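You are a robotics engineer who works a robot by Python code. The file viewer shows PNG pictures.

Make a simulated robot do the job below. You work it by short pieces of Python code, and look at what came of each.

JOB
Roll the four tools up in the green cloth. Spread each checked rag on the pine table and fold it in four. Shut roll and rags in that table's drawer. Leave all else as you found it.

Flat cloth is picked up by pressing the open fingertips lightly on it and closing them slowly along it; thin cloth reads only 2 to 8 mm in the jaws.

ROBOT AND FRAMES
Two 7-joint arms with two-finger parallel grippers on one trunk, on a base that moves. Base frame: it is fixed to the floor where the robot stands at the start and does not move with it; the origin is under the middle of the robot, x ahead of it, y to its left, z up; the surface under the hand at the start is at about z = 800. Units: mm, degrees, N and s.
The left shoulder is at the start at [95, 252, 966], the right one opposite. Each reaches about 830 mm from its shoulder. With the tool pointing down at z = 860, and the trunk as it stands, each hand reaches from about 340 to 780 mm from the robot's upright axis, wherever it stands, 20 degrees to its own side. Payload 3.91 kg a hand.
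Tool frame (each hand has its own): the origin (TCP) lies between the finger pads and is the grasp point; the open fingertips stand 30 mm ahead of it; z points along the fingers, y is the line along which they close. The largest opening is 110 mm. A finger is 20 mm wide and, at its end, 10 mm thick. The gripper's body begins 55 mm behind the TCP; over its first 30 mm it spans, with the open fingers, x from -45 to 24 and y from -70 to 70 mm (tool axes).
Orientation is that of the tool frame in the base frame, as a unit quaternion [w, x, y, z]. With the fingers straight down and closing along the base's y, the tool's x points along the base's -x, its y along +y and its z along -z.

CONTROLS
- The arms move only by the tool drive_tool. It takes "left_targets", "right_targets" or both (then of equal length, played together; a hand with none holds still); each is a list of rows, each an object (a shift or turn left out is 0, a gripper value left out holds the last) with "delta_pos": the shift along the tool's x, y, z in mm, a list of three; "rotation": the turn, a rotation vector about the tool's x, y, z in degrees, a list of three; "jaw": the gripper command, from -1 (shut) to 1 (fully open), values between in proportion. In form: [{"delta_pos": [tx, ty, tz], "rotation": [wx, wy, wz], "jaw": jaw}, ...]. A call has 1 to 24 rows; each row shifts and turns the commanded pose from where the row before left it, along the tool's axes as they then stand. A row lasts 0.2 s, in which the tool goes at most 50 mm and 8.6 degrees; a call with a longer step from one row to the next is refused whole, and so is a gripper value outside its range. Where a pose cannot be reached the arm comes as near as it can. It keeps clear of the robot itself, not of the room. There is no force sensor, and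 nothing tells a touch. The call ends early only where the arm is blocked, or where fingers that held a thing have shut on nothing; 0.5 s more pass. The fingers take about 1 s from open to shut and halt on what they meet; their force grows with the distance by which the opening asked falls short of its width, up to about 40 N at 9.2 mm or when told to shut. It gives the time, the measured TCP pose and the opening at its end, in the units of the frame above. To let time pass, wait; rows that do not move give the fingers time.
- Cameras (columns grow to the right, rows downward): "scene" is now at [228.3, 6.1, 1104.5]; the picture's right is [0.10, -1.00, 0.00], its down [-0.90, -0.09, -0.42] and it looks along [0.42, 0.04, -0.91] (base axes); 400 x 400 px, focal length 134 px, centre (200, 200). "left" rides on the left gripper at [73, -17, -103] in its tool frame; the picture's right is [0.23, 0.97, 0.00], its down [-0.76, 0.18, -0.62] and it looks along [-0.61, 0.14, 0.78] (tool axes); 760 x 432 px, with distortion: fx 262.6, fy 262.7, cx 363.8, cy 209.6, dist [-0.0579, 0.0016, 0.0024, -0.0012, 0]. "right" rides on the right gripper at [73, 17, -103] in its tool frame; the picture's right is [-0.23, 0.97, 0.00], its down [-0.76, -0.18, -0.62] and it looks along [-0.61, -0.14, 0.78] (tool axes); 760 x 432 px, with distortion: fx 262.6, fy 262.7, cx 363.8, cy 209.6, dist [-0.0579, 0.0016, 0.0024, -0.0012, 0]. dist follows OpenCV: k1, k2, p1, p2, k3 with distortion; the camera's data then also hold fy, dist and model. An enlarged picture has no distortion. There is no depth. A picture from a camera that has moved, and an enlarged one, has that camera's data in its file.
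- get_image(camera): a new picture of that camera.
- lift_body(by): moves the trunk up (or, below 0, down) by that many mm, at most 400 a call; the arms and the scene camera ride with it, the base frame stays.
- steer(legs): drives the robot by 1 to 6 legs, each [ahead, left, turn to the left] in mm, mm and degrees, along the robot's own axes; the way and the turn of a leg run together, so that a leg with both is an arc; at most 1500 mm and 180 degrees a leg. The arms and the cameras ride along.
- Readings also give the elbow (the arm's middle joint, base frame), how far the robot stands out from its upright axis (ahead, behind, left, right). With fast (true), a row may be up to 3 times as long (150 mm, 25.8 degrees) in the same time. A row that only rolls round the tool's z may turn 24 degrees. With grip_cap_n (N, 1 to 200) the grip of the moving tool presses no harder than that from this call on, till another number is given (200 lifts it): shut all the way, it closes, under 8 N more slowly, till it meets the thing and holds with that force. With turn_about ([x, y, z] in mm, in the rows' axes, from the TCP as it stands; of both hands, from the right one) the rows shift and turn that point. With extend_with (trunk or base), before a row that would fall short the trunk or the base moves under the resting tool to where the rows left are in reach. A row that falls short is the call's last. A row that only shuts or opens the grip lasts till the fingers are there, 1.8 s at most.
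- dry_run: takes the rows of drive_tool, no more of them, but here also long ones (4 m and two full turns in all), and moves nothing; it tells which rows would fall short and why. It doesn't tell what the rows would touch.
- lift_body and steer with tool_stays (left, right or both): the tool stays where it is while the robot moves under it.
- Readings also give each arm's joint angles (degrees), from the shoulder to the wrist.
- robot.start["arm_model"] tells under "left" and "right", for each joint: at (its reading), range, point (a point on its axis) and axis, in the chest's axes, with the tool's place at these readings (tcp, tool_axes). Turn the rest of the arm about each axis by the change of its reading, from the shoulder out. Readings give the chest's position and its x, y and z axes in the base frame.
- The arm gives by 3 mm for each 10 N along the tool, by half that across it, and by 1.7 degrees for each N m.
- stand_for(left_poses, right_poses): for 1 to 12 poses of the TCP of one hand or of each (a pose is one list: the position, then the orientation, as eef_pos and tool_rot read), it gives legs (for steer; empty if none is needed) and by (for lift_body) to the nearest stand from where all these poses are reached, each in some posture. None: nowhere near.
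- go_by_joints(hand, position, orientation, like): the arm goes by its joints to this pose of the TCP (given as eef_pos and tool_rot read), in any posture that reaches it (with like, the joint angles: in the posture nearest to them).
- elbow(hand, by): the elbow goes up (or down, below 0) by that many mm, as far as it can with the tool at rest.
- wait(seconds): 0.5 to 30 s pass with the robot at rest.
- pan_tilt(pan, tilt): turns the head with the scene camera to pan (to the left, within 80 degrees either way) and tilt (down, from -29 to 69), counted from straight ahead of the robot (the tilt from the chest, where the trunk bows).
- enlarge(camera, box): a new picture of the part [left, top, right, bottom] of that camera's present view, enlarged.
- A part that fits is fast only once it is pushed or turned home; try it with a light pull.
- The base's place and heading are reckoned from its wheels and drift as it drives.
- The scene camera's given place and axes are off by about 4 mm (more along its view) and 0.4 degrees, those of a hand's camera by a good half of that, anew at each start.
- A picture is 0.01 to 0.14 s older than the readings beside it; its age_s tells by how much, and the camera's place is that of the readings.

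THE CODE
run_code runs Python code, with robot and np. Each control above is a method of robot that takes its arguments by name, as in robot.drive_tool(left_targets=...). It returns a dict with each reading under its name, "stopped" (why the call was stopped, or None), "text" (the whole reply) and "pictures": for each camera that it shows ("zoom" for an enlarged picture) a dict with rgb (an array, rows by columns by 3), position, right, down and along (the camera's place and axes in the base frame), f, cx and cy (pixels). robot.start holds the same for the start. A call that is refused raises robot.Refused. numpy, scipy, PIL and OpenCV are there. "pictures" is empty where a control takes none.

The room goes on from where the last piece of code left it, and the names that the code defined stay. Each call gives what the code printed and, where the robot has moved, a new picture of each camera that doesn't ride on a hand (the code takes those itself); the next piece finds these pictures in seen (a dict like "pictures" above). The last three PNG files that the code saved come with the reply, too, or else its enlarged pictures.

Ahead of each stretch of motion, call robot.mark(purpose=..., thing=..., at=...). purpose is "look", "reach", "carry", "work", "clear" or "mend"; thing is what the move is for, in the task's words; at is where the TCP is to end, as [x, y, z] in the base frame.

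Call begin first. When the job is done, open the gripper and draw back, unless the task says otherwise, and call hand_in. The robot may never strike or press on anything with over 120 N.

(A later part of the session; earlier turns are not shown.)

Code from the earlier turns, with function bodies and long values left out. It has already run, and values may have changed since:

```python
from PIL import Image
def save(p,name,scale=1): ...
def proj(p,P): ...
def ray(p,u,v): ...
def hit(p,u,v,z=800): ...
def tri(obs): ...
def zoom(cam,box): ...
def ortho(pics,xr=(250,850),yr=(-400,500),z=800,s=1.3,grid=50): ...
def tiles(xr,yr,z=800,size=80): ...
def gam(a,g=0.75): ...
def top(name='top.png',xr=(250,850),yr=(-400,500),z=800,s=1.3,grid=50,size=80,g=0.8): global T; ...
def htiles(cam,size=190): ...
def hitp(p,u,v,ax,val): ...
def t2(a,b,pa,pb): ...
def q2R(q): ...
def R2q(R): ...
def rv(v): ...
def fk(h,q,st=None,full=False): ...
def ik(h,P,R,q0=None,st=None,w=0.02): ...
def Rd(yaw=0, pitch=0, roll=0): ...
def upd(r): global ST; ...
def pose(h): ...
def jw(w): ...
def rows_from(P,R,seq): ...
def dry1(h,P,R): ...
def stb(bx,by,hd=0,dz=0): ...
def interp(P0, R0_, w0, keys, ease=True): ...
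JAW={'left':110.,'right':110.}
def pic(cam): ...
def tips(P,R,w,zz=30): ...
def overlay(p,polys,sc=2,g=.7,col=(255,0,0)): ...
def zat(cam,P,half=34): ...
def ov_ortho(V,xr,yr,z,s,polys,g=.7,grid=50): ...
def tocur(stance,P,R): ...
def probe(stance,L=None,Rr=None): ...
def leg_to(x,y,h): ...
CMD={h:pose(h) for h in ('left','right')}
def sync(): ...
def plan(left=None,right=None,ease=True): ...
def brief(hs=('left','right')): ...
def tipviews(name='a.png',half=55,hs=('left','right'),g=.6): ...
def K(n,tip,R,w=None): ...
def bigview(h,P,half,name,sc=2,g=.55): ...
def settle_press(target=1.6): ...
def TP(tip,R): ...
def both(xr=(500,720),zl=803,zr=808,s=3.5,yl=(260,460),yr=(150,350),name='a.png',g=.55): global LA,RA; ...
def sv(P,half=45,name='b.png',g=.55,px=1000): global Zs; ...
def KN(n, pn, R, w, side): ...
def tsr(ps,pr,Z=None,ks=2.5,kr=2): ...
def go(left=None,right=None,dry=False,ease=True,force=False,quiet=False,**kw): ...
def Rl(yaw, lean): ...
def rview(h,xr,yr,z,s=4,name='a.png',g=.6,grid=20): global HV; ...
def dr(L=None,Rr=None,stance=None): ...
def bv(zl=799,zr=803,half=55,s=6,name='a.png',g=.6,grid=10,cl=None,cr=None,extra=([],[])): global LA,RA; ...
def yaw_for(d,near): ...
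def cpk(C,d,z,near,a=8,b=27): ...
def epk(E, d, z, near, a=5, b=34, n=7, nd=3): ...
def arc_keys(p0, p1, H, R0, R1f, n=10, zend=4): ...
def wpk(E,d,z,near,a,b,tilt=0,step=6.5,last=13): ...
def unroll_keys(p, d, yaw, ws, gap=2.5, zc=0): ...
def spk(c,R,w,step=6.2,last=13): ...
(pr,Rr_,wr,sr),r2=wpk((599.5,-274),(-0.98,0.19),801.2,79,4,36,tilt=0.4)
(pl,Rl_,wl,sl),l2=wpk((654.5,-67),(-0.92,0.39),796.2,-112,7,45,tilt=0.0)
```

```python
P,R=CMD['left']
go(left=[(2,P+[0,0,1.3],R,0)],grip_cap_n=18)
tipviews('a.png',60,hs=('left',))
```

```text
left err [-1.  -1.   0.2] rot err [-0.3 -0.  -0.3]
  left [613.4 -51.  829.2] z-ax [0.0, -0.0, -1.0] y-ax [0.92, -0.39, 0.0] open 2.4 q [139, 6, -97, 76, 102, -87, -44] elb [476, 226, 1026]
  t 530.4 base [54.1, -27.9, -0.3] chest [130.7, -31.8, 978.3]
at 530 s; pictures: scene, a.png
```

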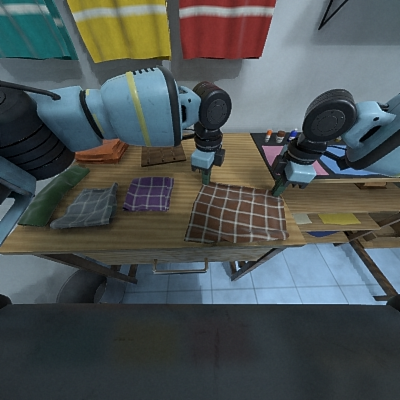

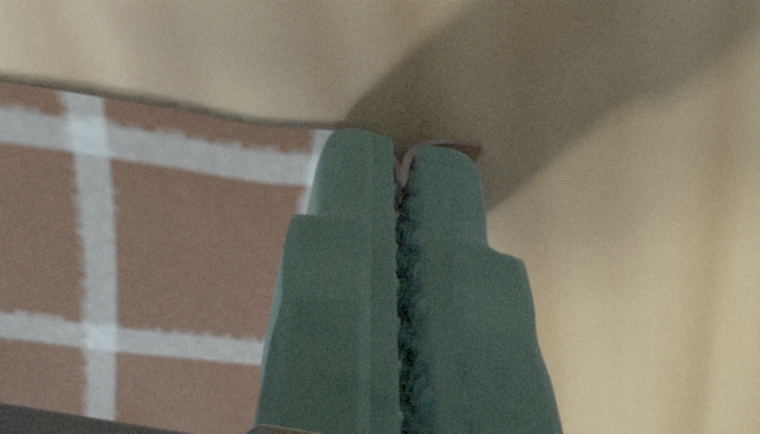

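```python
go(left=[K(3,(612,-42,875),Rd(-106)),K(5,(625,-8,1000),Rd(-96,12)),K(4,(700,6,1072),Rd(-90,22))],
   right=[K(3,(572,-258,880),Rd(80)),K(5,(615,-226,1004),Rd(86,12)),K(4,(700,-212,1076),Rd(90,22))])
z=zoom('scene',[130,20,330,220]); Image.fromarray(gam(z['rgb'],.7)).resize((1000,1000),Image.LANCZOS).save('a.png'); Zs=z
tipviews('b.png',130)
```

```text
left err [-0.8 -0.8  0.2] rot err [ 0.1  0.2 -0.3]
  right err [ 0.  -0.7 -0.2] rot err [-0.2 -0.1 -0. ]
  left [ 688.     5.2 1100. ] z-ax [0.37, 0.0, -0.93] y-ax [0.93, -0.01, 0.37] open 2.4 q [162, 4, -91, 51, 100, -97, -42] elb [424, 211, 1152]
  right [ 688.8 -212.7 1103.6] z-ax [0.38, -0.0, -0.93] y-ax [-0.93, -0.0, -0.38] open 2.4 q [156, 24, -80, 66, 90, -104, -47] elb [422, -392, 1122]
  t 533.3 base [54.1, -27.9, -0.3] chest [131.0, -32.0, 978.6]
at 535 s; pictures: scene, a.png, b.png
```

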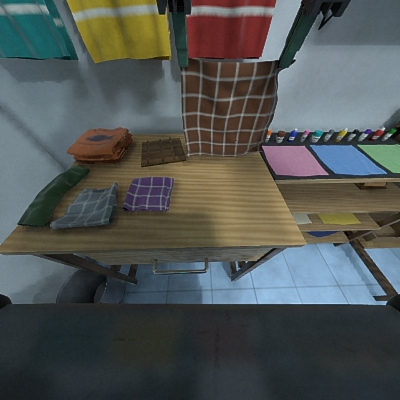

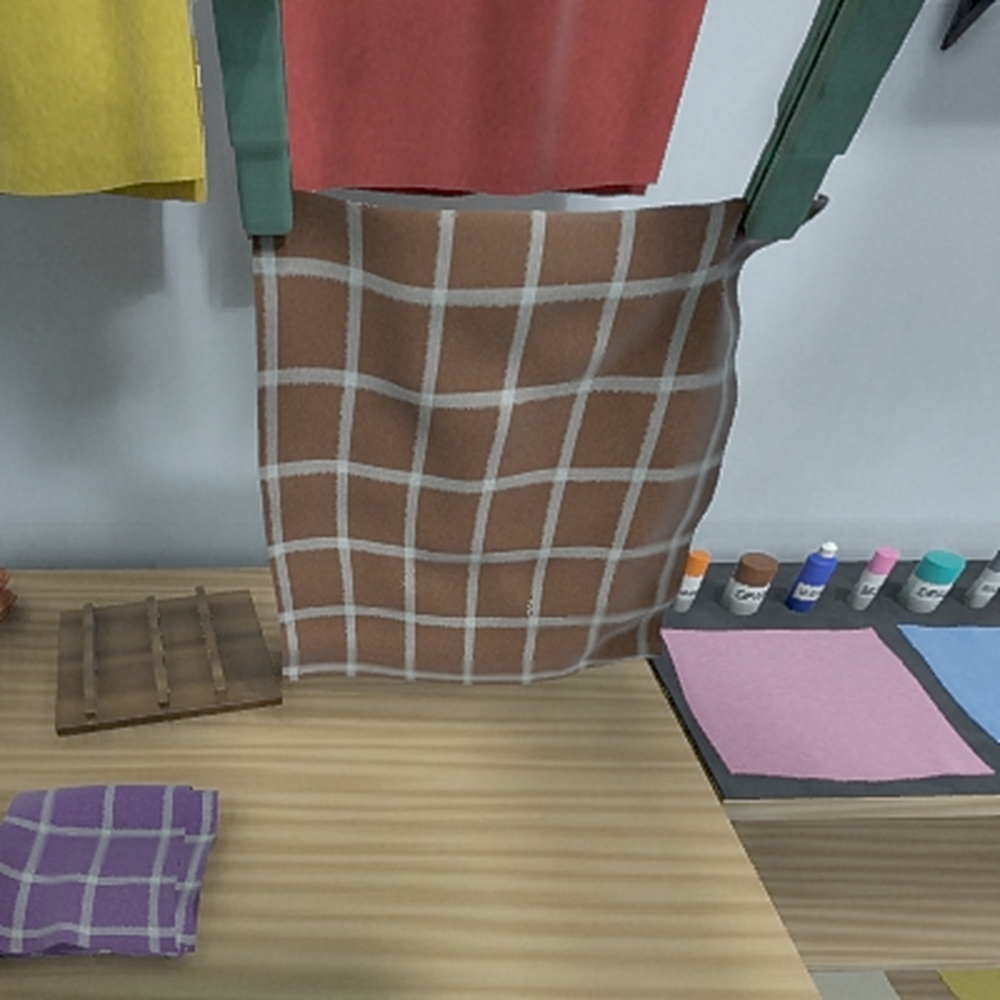

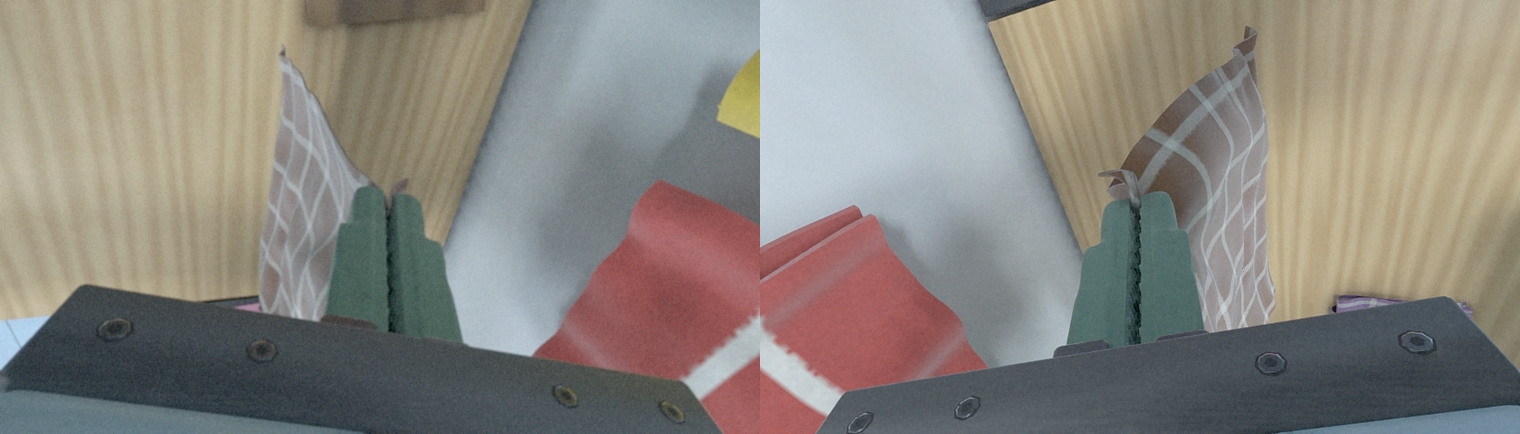

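```python
robot.mark(purpose='work',thing='brown checked rag, spread on the pine table',at=[458,8,832])
pl_=[(2,708,1028,22),(2,682,1000,22),(4,572,900,16),(2,512,848,13),(2,476,818,12),(2,461,803,14)]
go(left=[K(n,(x,8,z),Rd(-90,p)) for n,x,z,p in pl_],right=[K(n,(x-3,-214,z+4.3),Rd(90,p)) for n,x,z,p in pl_],ease=False,quiet=True)
JAW['left']=2.4;JAW['right']=2.4
go(left=[KN(2,(462,8,804),Rd(-90,12),26,(-1,0,0)),K(2,(446,8,822),Rd(-90,5),28),K(2,(475,7,840),Rd(-90),14)],
   right=[KN(2,(459,-214,808.3),Rd(90,12),26,(-1,0,0)),K(2,(443,-214,826),Rd(90,5),28),K(2,(475,-218,844),Rd(90),14)],quiet=True)
top('a.png',xr=(380,720),yr=(-300,80),z=802,s=2.8,grid=20,size=60,g=.7)
bv(half=70,s=5,grid=20,name='b.png',g=.7,cl=(470,-10),cr=(470,-200))
```

```text
left err [-0.7 -0.3  0.3] rot err [-0.2  0.1 -0.2]
  right err [-0.1 -0.4 -0.6] rot err [0.2 0.1 0.2]
  left err [-0.3 -0.1  0.1] rot err [-0.1  0.2 -0.2]
  right err [-0.2  0.1 -0.1] rot err [0.2 0.2 0.2]
at 540 s; pictures: scene, a.png, b.png
```

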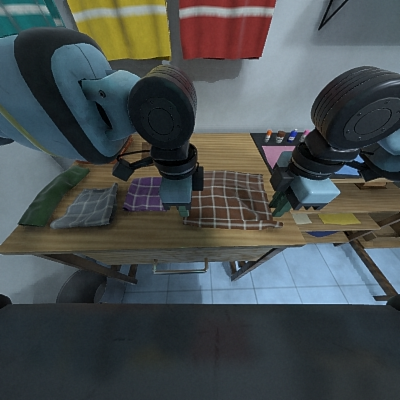

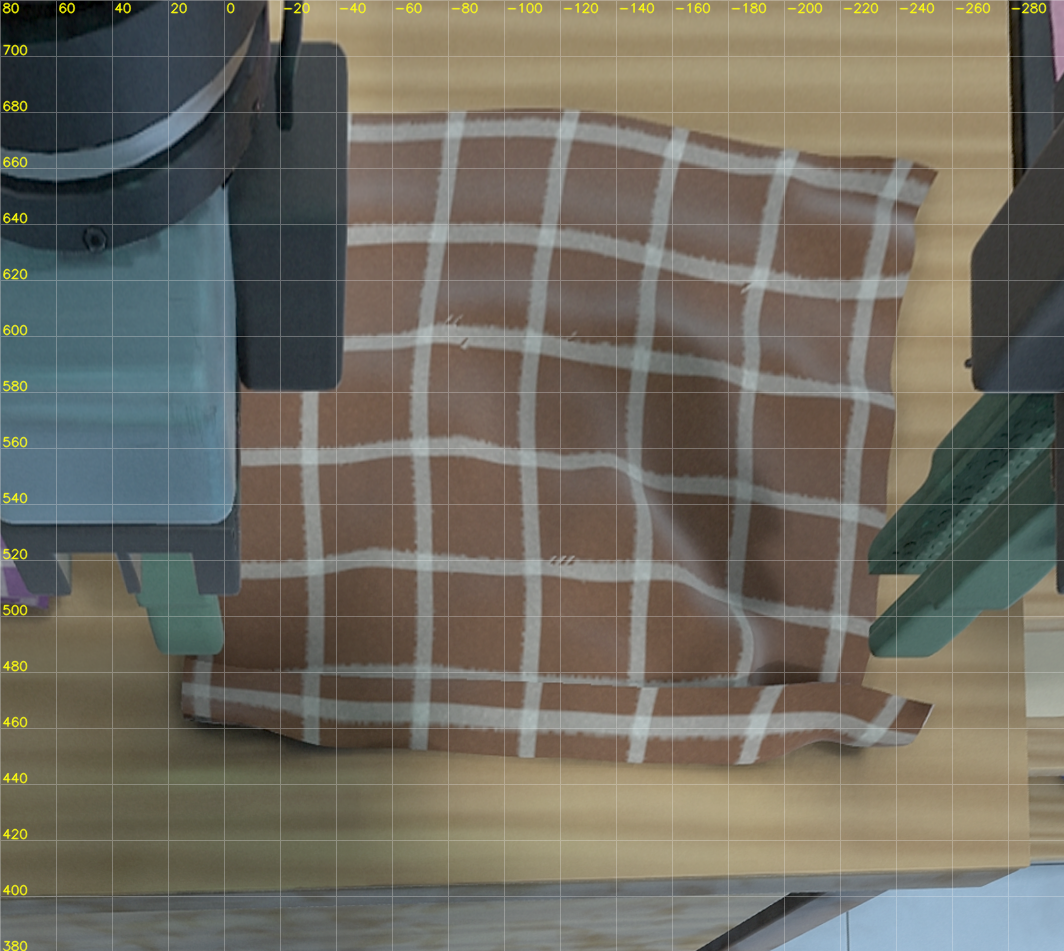

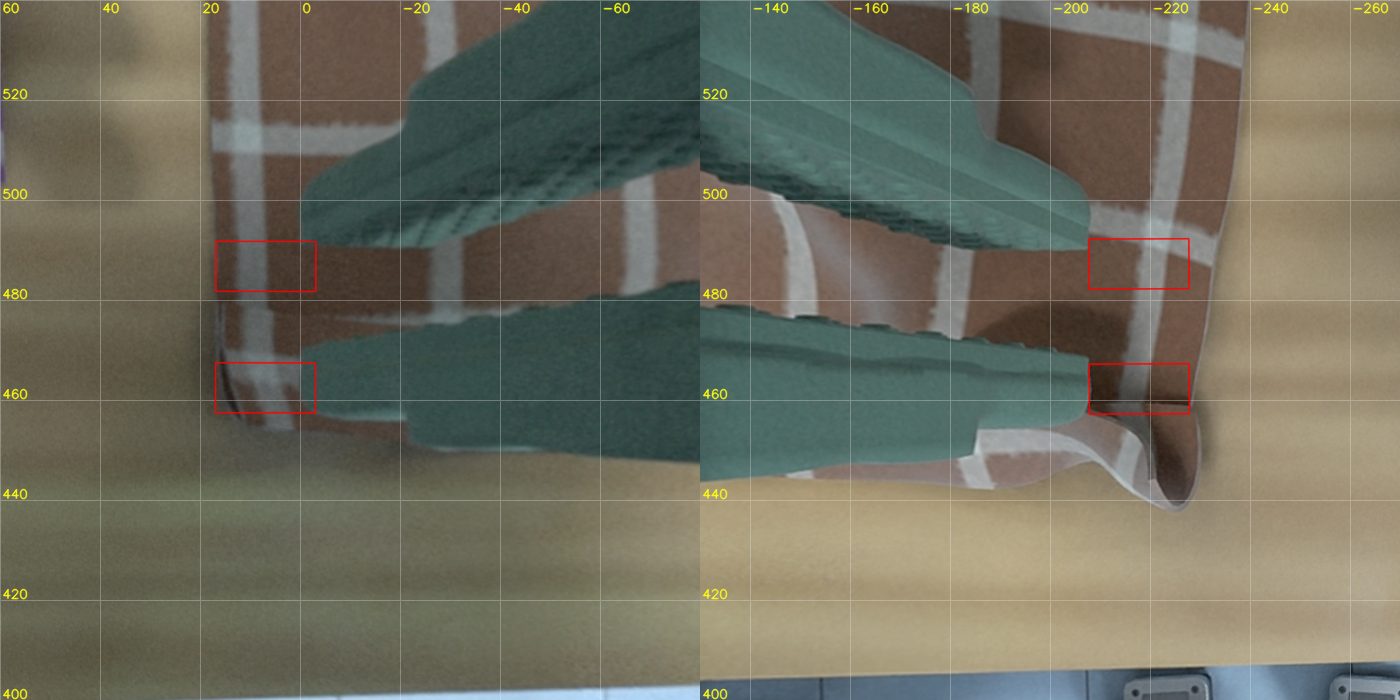

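```python
robot.mark(purpose='work',thing='brown checked rag, smooth the near hem open',at=[460,5,830])
UL=unroll_keys((499,5,797.0),(-1,0),-90,[5,13,21,29,37,45,53,61,69,77],gap=2.5)
UR=unroll_keys((486,-214,801.6),(-1,0),90,[5,12,19,26,33,40,47,54,61,68],gap=2.5)
go(left=[(2,UL[0][1]+[0,0,26],UL[0][2],5),(3,)+UL[0][1:]],right=[(2,UR[0][1]+[0,0,26],UR[0][2],5),(3,)+UR[0][1:]],quiet=True)
go(left=UL[1:],right=UR[1:],ease=False,grip_cap_n=30,quiet=True)
top('a.png',xr=(380,720),yr=(-300,80),z=802,s=2.8,grid=20,size=60,g=.7)
bv(half=70,s=5,grid=20,name='b.png',g=.7,cl=(470,-10),cr=(470,-200))
```

```text
left err [-0.5 -0.1  2.2] rot err [-0.3  0.  -0.2]
  right err [ 0.  -0.2  2. ] rot err [-0.1 -0.3  0. ]
  left err [-0.6 -0.1  1.2] rot err [-0.2 -0.5 -0.2]
  right err [ 0.2 -0.2  1.4] rot err [-0.  -0.5 -0.2]
at 544 s; pictures: scene, a.png, b.png
```

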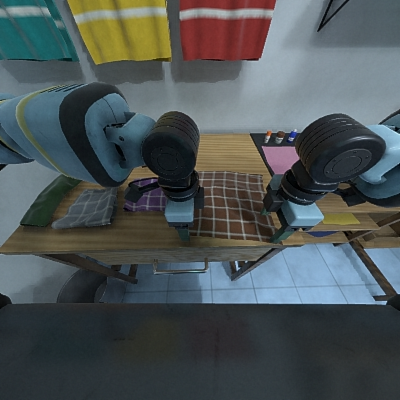

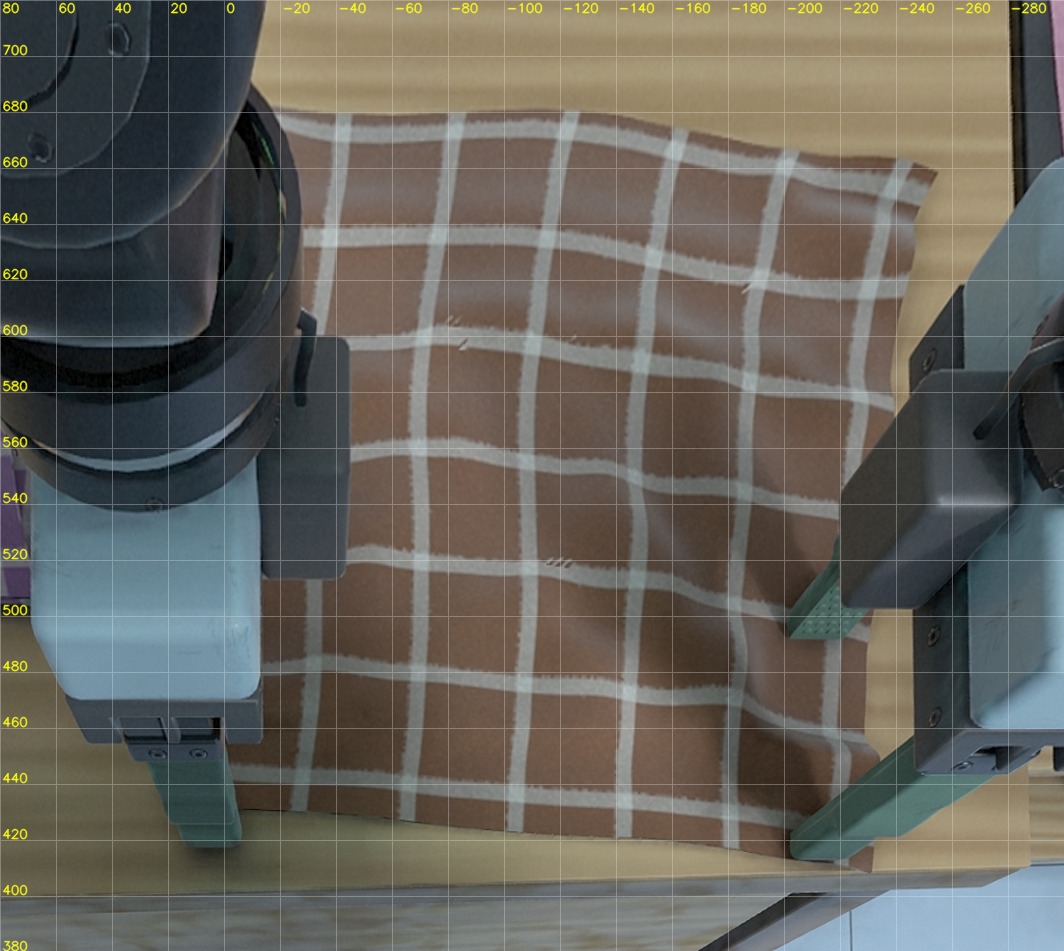

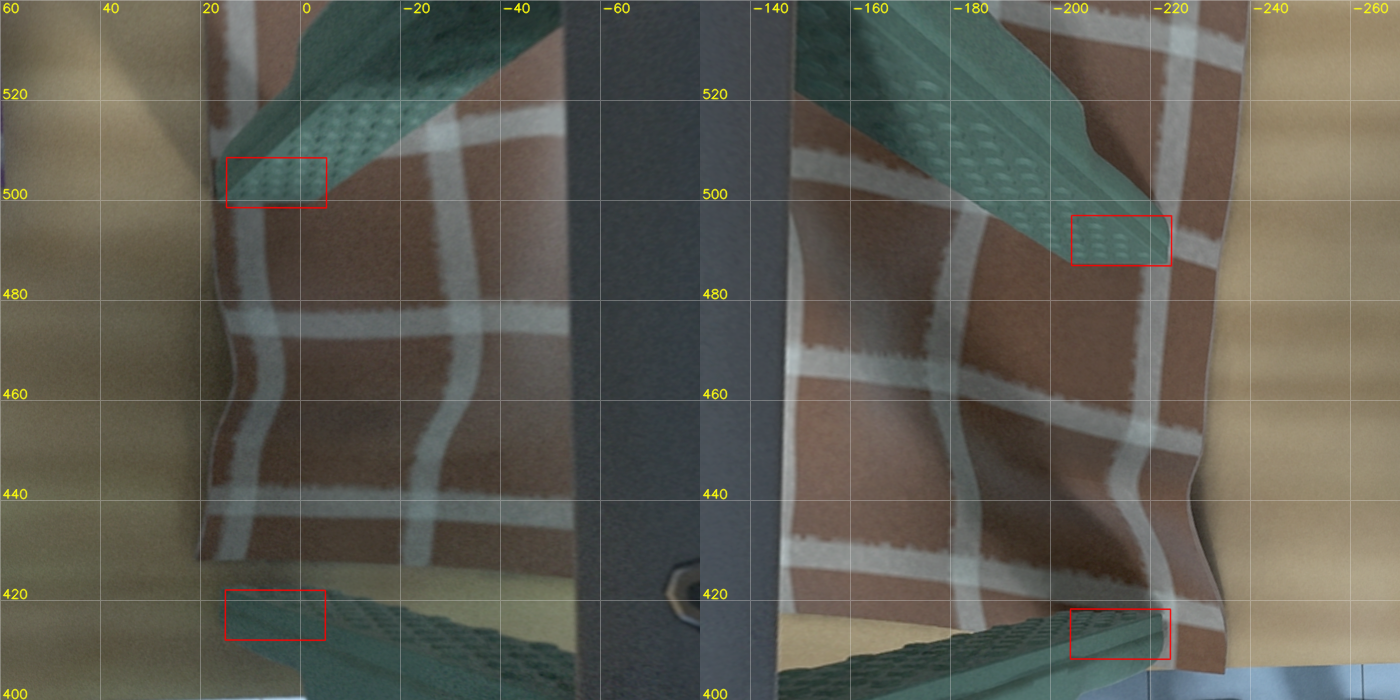

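```python
robot.mark(purpose='reach',thing='brown checked rag, midline',at=[549,2,828])
go(left=[K(2,(462,5,826),Rd(-90),70),K(4,(560,2,845),Rd(-94),52)],right=[K(2,(453,-214,830),Rd(90),64),K(4,(540,-222,849),Rd(85),52)],quiet=True)
top('a.png',xr=(380,720),yr=(-300,80),z=802,s=2.8,grid=20,size=60,g=.7)
bv(half=150,s=2.5,grid=20,name='b.png',g=.7,cl=(550,-20),cr=(540,-190))
```

```text
left err [-0.9 -0.3  0.2] rot err [-0.2  0.  -0.3]
  right err [ 0.2 -0.1 -0.4] rot err [ 0.2 -0.   0.2]
at 546 s; pictures: scene, a.png, b.png
```

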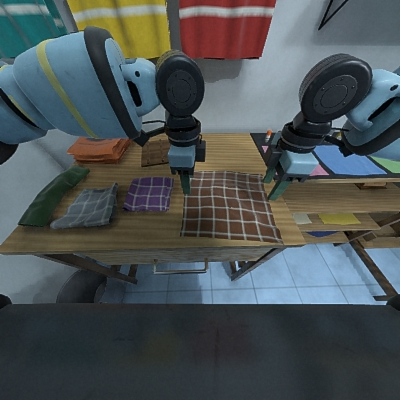

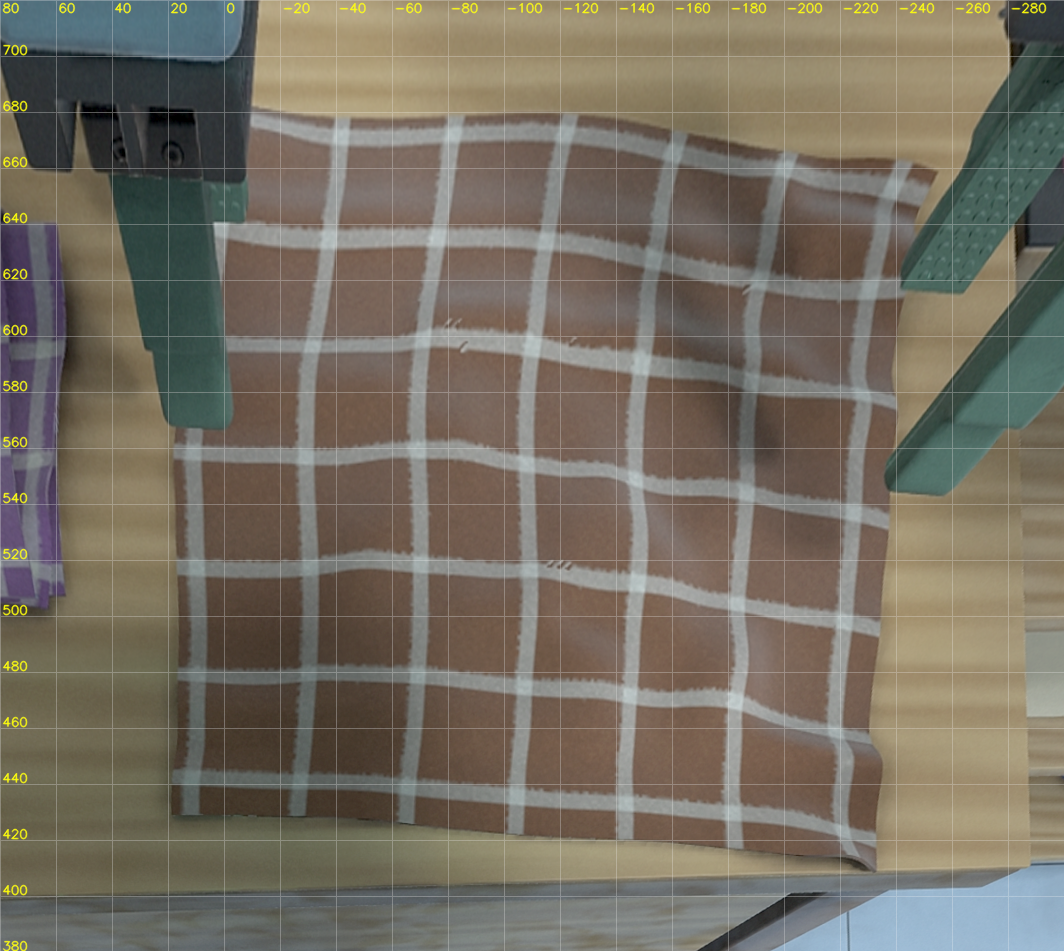

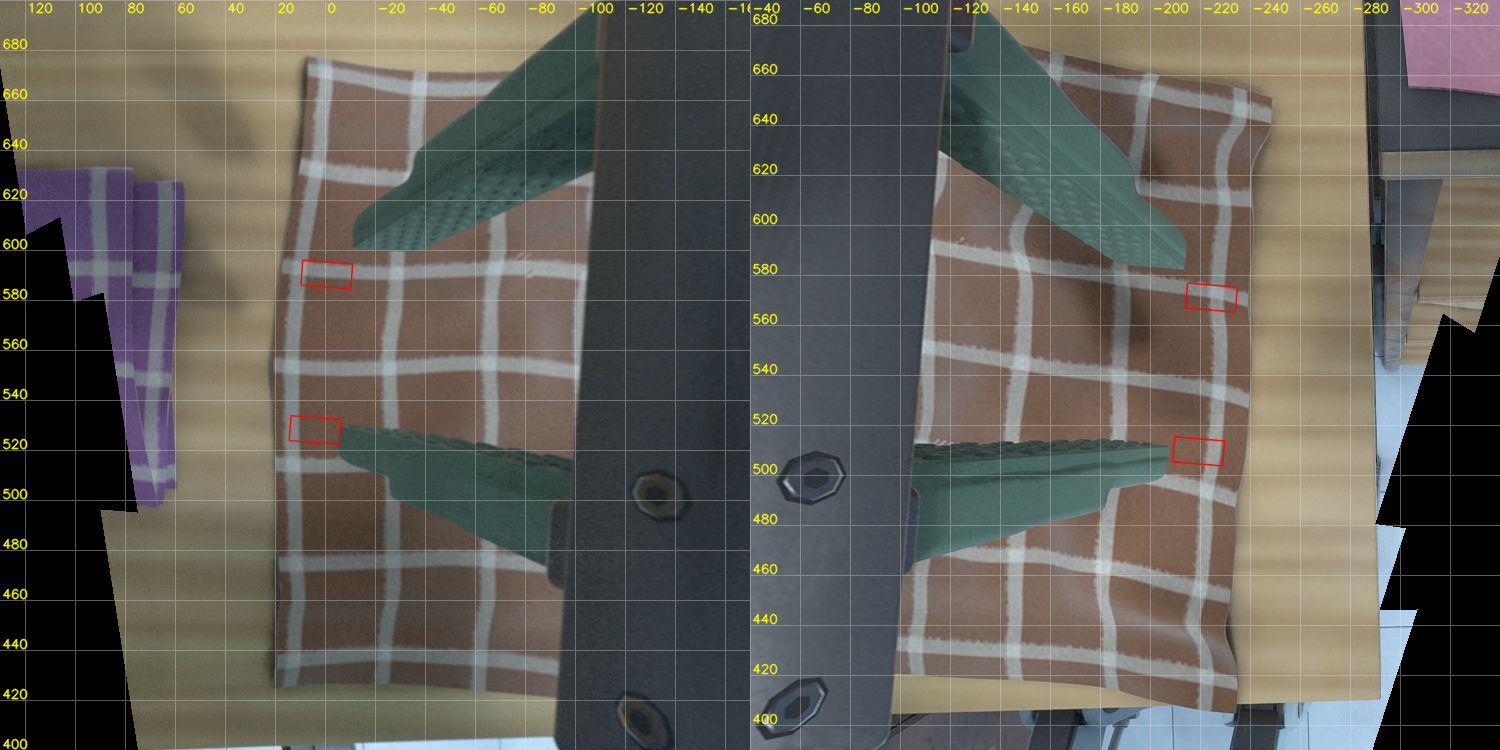

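```python
cl=(549,5,796.5);cr=(527.5,-224,801.2); Ra=Rd(-93);Rb=Rd(85)
go(left=[K(3,cl,Ra,52)],right=[K(3,cr,Rb,52)],quiet=True)
go(left=spk(cl,Ra,52),right=spk(cr,Rb,52),ease=False,grip_cap_n=18)
tipviews('b.png',110)
top('a.png',xr=(380,720),yr=(-300,80),z=802,s=2.6,grid=20,size=60,g=.7)
```

```text
left err [-1.  -1.2  2.6] rot err [-0.2 -0.3 -0.2]
  right err [0.4 0.2 2.3] rot err [ 0.1 -0.4  0.2]
  left err [-1.3 -1.   1.1] rot err [-0.2 -0.1 -0.3]
  right err [-0.4  0.2  0.9] rot err [-0.  -0.3  0.2]
  left [547.7   4.  829.1] z-ax [0.0, -0.0, -1.0] y-ax [1.0, -0.06, 0.0] open 2.7 q [139, 19, -95, 100, 100, -87, -13] elb [465, 303, 1027]
  right [ 527.1 -223.8  833.6] z-ax [0.01, -0.0, -1.0] y-ax [-1.0, 0.08, -0.01] open 2.4 q [134, 46, -88, 116, 97, -94, -14] elb [398, -503, 997]
  t 551.1 base [54.1, -27.9, -0.3] chest [130.6, -31.9, 978.2]
at 551 s; pictures: scene, b.png, a.png
```

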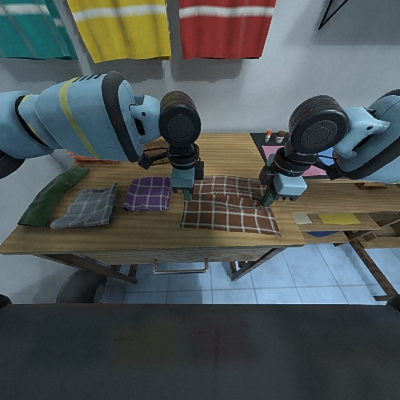

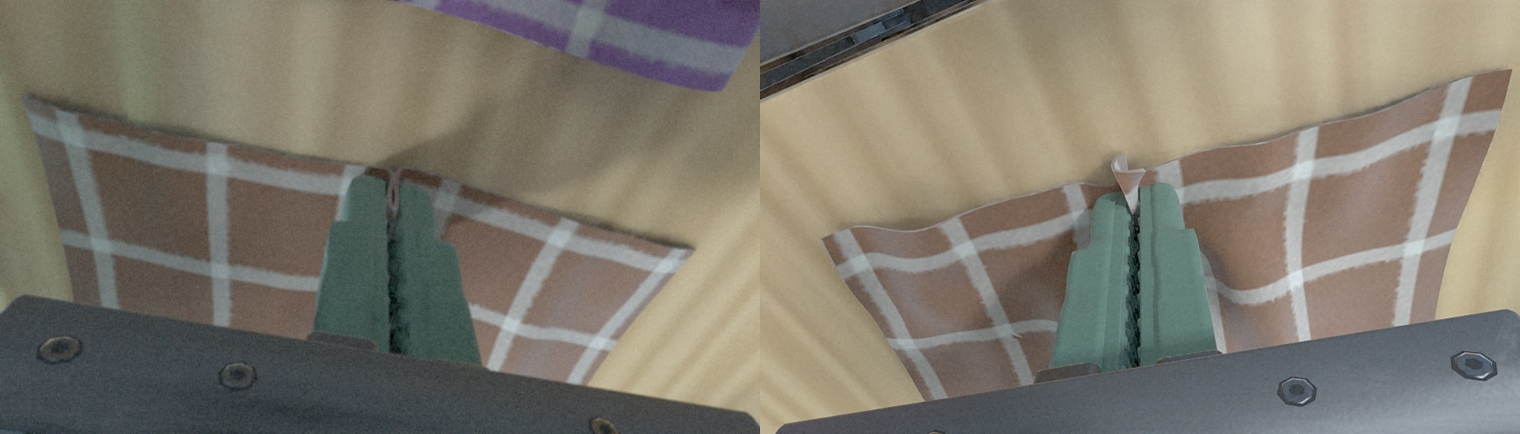

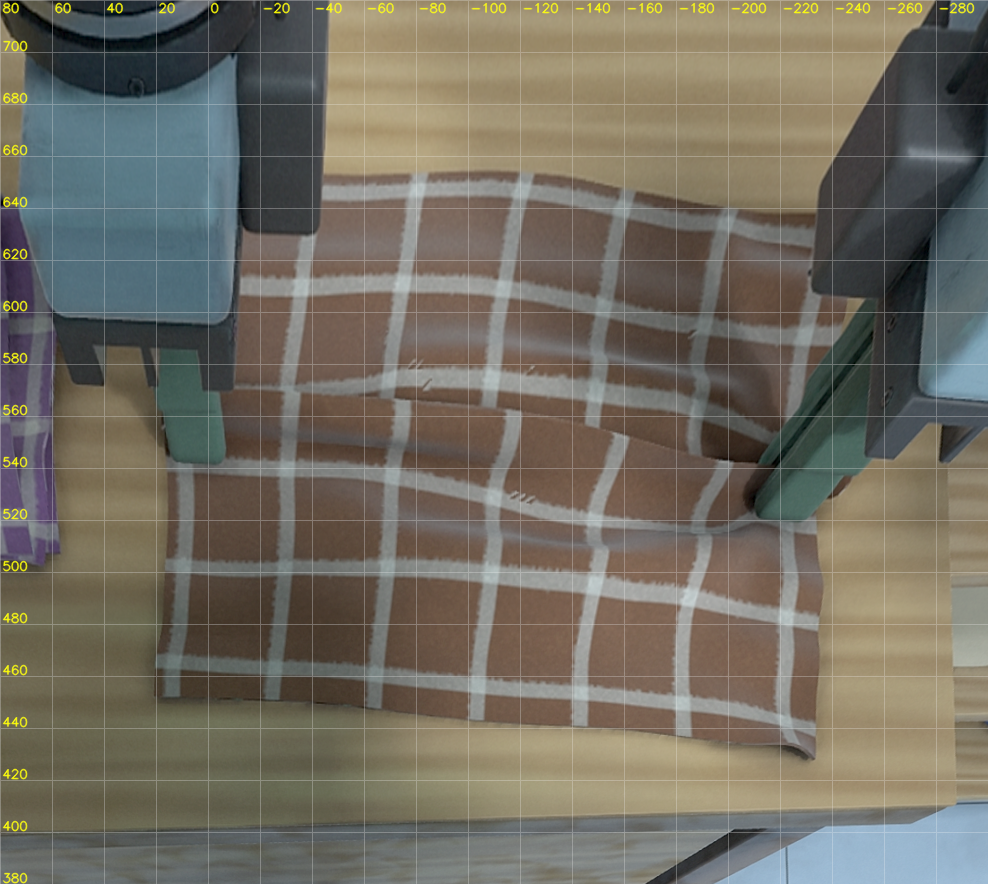

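```python
robot.mark(purpose='work',thing='brown checked rag, first fold',at=[468,5,836])
go(left=[K(3,(556,4,860),Rd(-92)),K(3,(610,4,915),Rd(-90)),K(2,(648,4,928),Rd(-90))],right=[K(3,(545,-224,864),Rd(87)),K(3,(610,-224,919),Rd(90)),K(2,(652,-224,932),Rd(90))],quiet=True)
tipviews('b.png',110)
sv((650,-110,880),52,'a.png',g=.7,px=900)
```

```text
left err [-0.6 -0.5 -0.8] rot err [ 0.   0.  -0.4]
  right err [-0.4  0.1 -0.4] rot err [ 0.2  0.  -0.3]
at 555 s; pictures: scene, b.png, a.png
```

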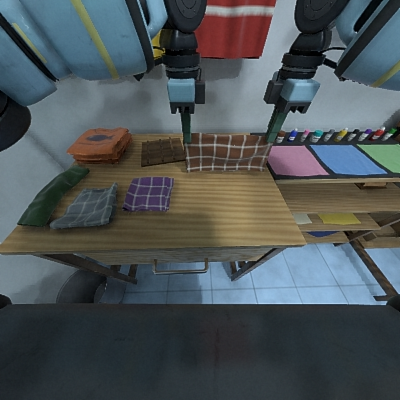

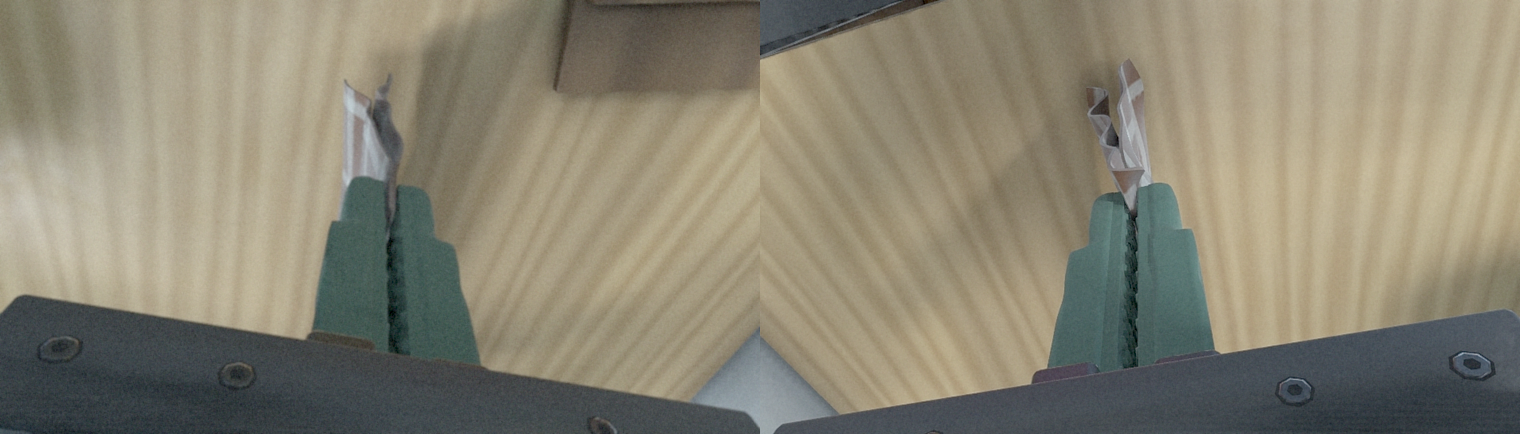

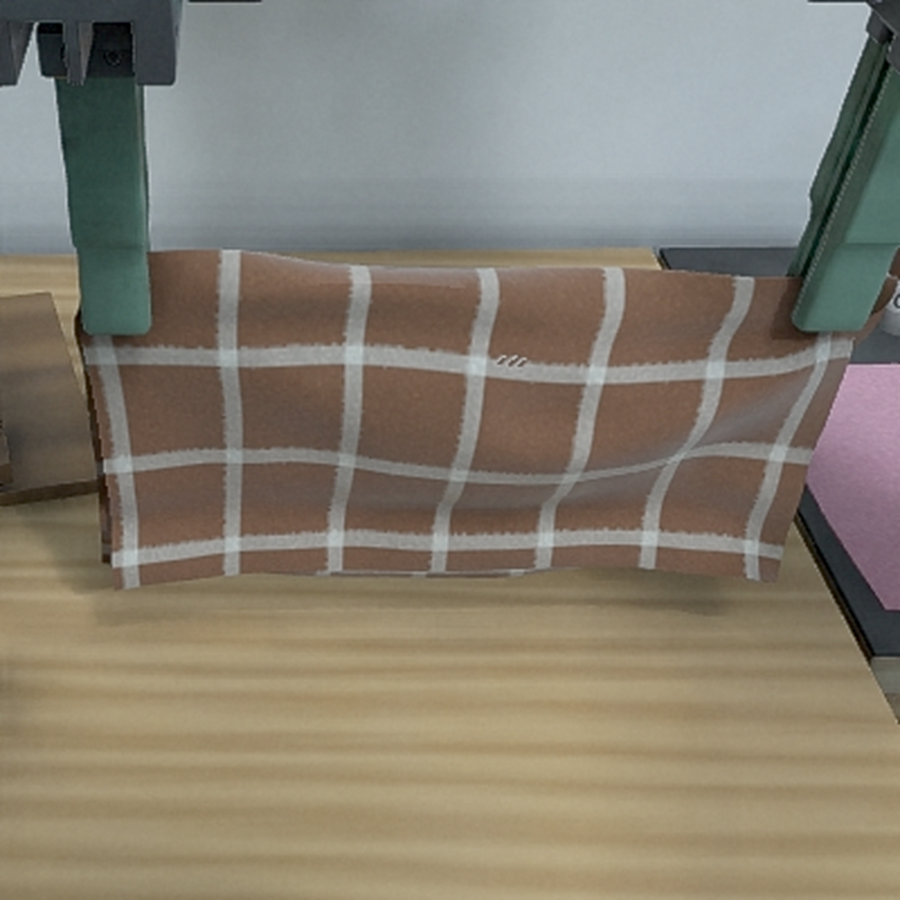

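```python
dn=[(1,634,914,0),(2,584,887,4),(2,522,847,9),(2,484,816,14),(2,470,804.5,17)]
go(left=[K(n,(x,4,z),Rd(-90,p)) for n,x,z,p in dn],right=[K(n,(x+4,-224,z+4.3),Rd(90,p)) for n,x,z,p in dn],ease=False,quiet=True)
JAW['left']=2.7;JAW['right']=2.5
robot.mark(purpose='reach',thing='brown checked rag, middle of the strip',at=[515,-108,832])
go(left=[KN(2,(471,4,805.5),Rd(-90,15),26,(-1,0,0)),K(2,(446,4,826),Rd(-90,5),30),K(2,(450,20,870),Rd(-90),34),K(9,(470,170,900),Rd(-90),44)],
   right=[KN(2,(475,-224,809.8),Rd(90,15),26,(-1,0,0)),K(2,(450,-224,830),Rd(90,5),30),K(2,(460,-212,864),Rd(80),40),K(9,(515,-108,849),Rd(0),84)],quiet=True)
top('a.png',xr=(400,660),yr=(-300,80),z=804,s=2.8,grid=20,size=60,g=.7)
rview('right',(420,620),(-260,40),806,s=3.6,name='b.png',g=.7)
```

```text
left err [-0.6 -0.4  0.3] rot err [-0.   0.2 -0.3]
  right err [ 0.1  0.2 -0.3] rot err [ 0.1 -0.1  0.2]
  stretched 1.15 rows 16
  left err [ 0.4 -0.3 -0.1] rot err [ 0.1  0.1 -0.4]
  right err [ 0.  -0.1 -0.8] rot err [-0.2 -0.2 -0.1]
at 561 s; pictures: scene, a.png, b.png
```

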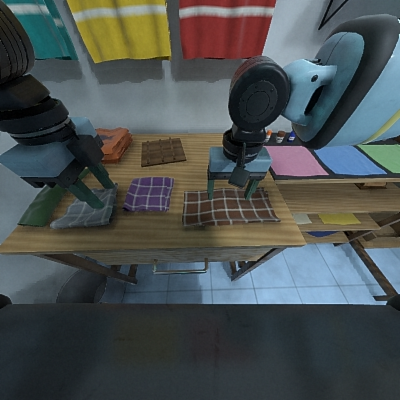

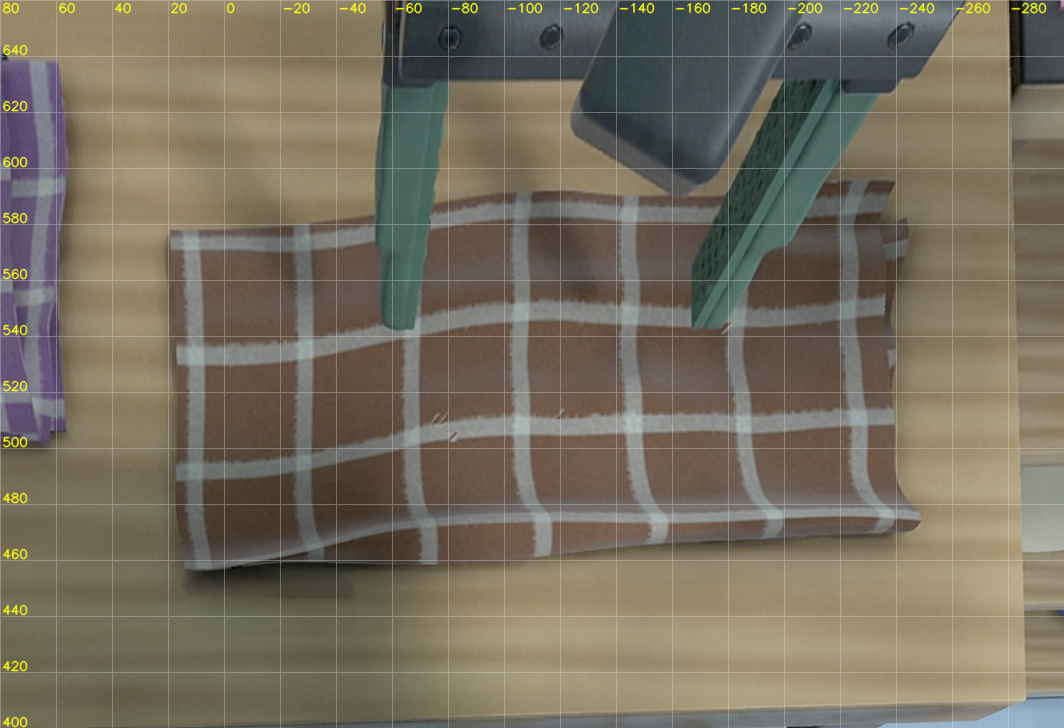

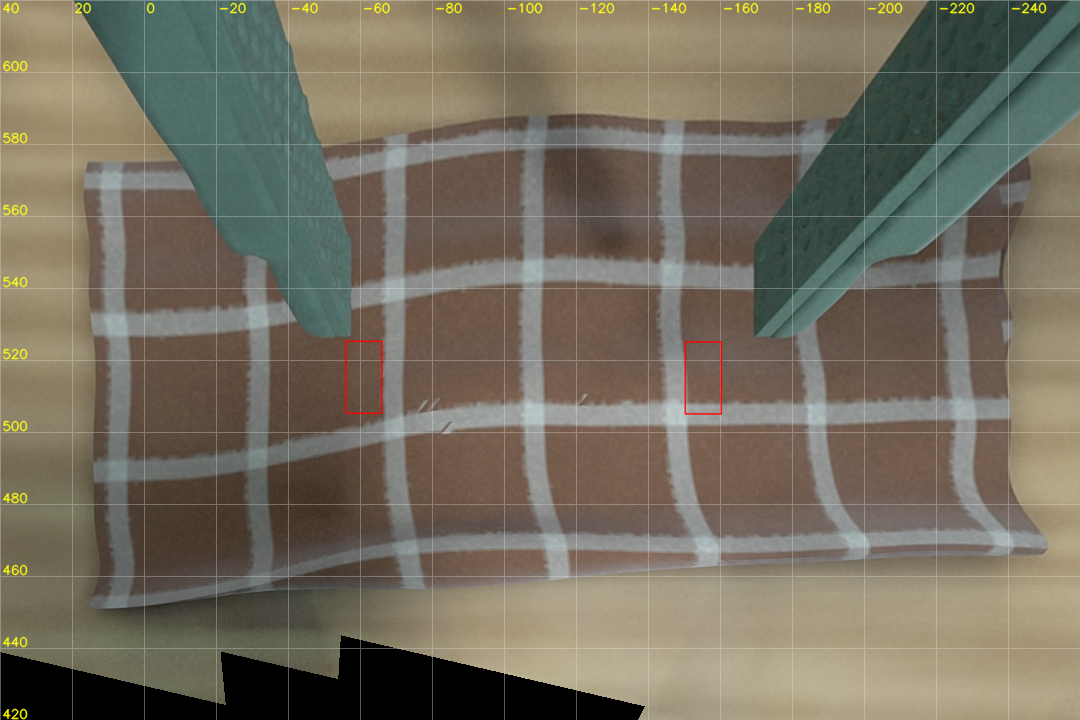

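```python
c=(521,-112,800.8); R6=Rd(2)
go(right=[K(3,c,R6,84)],quiet=True)
go(right=spk(c,R6,84),ease=False,grip_cap_n=22)
tipviews('b.png',130,hs=('right',))
top('a.png',xr=(420,660),yr=(-260,40),z=804,s=3.4,grid=20,size=50,g=.7)
```

```text
right err [0.5 0.1 3.2] rot err [ 0.1 -0.5 -0.1]
  right err [0.9 0.3 1.8] rot err [-0.1 -0.3  0.2]
  right [ 521.9 -111.7  834.1] z-ax [0.01, -0.0, -1.0] y-ax [-0.04, 1.0, -0.0] open 11.2 q [145, 27, -100, 110, 104, -83, 79] elb [444, -409, 1053]
  t 568.7 base [54.1, -28.0, -0.3] chest [130.6, -31.9, 978.2]
at 569 s; pictures: scene, b.png, a.png
```

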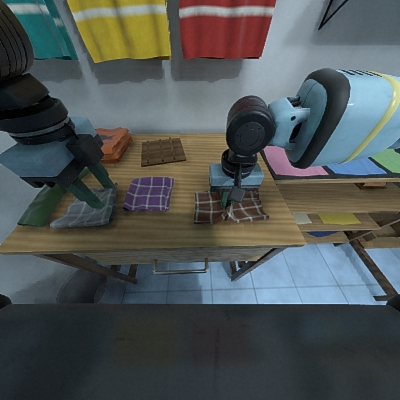

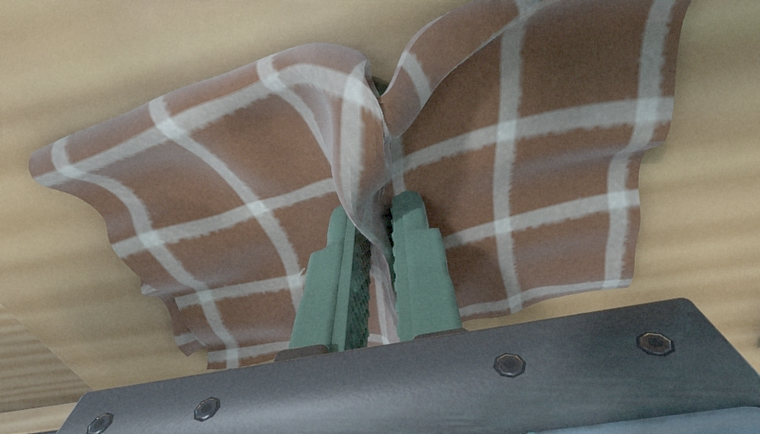

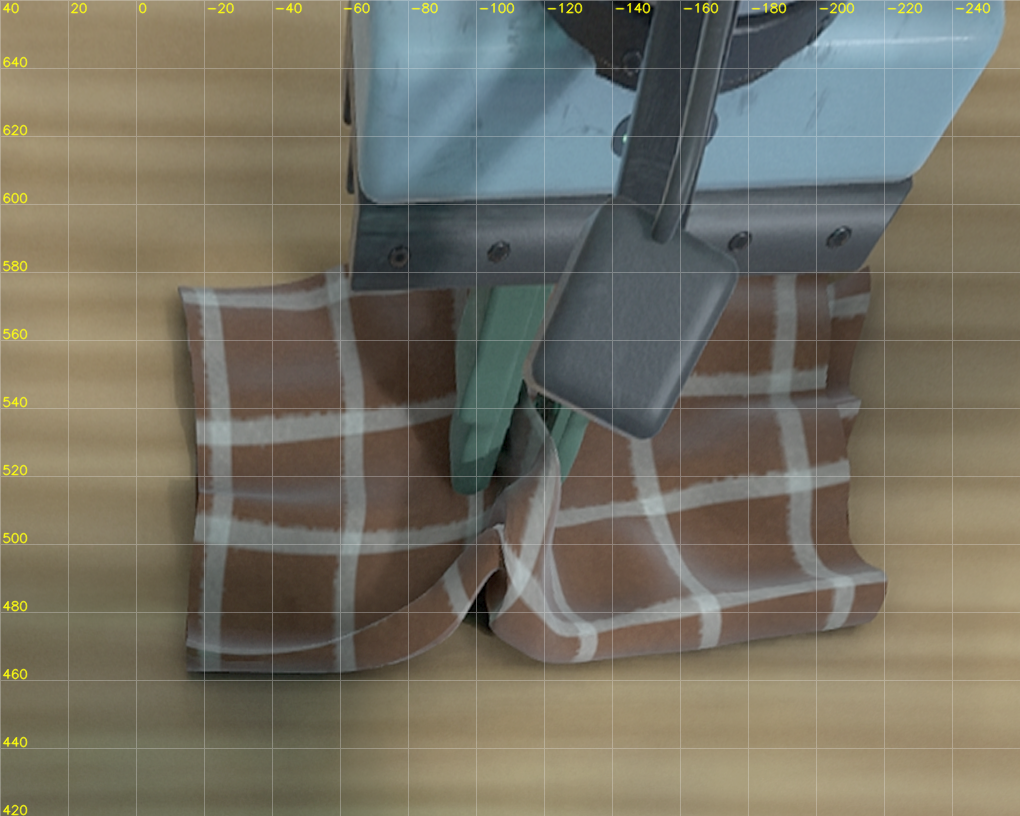

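```python
import inspect
brief()
top('top.png',xr=(380,800),yr=(-300,460),s=1.5)
sv([522,-112,805],45,'b.png')
tipviews('a.png',70,('right',))
```

```text
(n, tip, R, w=None)
(n, pn, R, w, side)
(yaw=0, pitch=0, roll=0)
(h, xr, yr, z, s=4, name='a.png', g=0.6, grid=20)
  left [469.7 169.5 930.1] z-ax [0.0, 0.0, -1.0] y-ax [1.0, -0.01, -0.0] open 42.5 q [149, 49, -85, 122, 113, -100, -15] elb [369, 453, 1055]
  right [ 521.9 -111.7  834.1] z-ax [0.01, -0.0, -1.0] y-ax [-0.04, 1.0, -0.0] open 11.2 q [145, 27, -100, 110, 104, -83, 79] elb [444, -409, 1053]
  t 568.7 base [54.1, -28.0, -0.3] chest [130.6, -31.9, 978.2]
at 569 s; pictures: top.png, b.png, a.png
```

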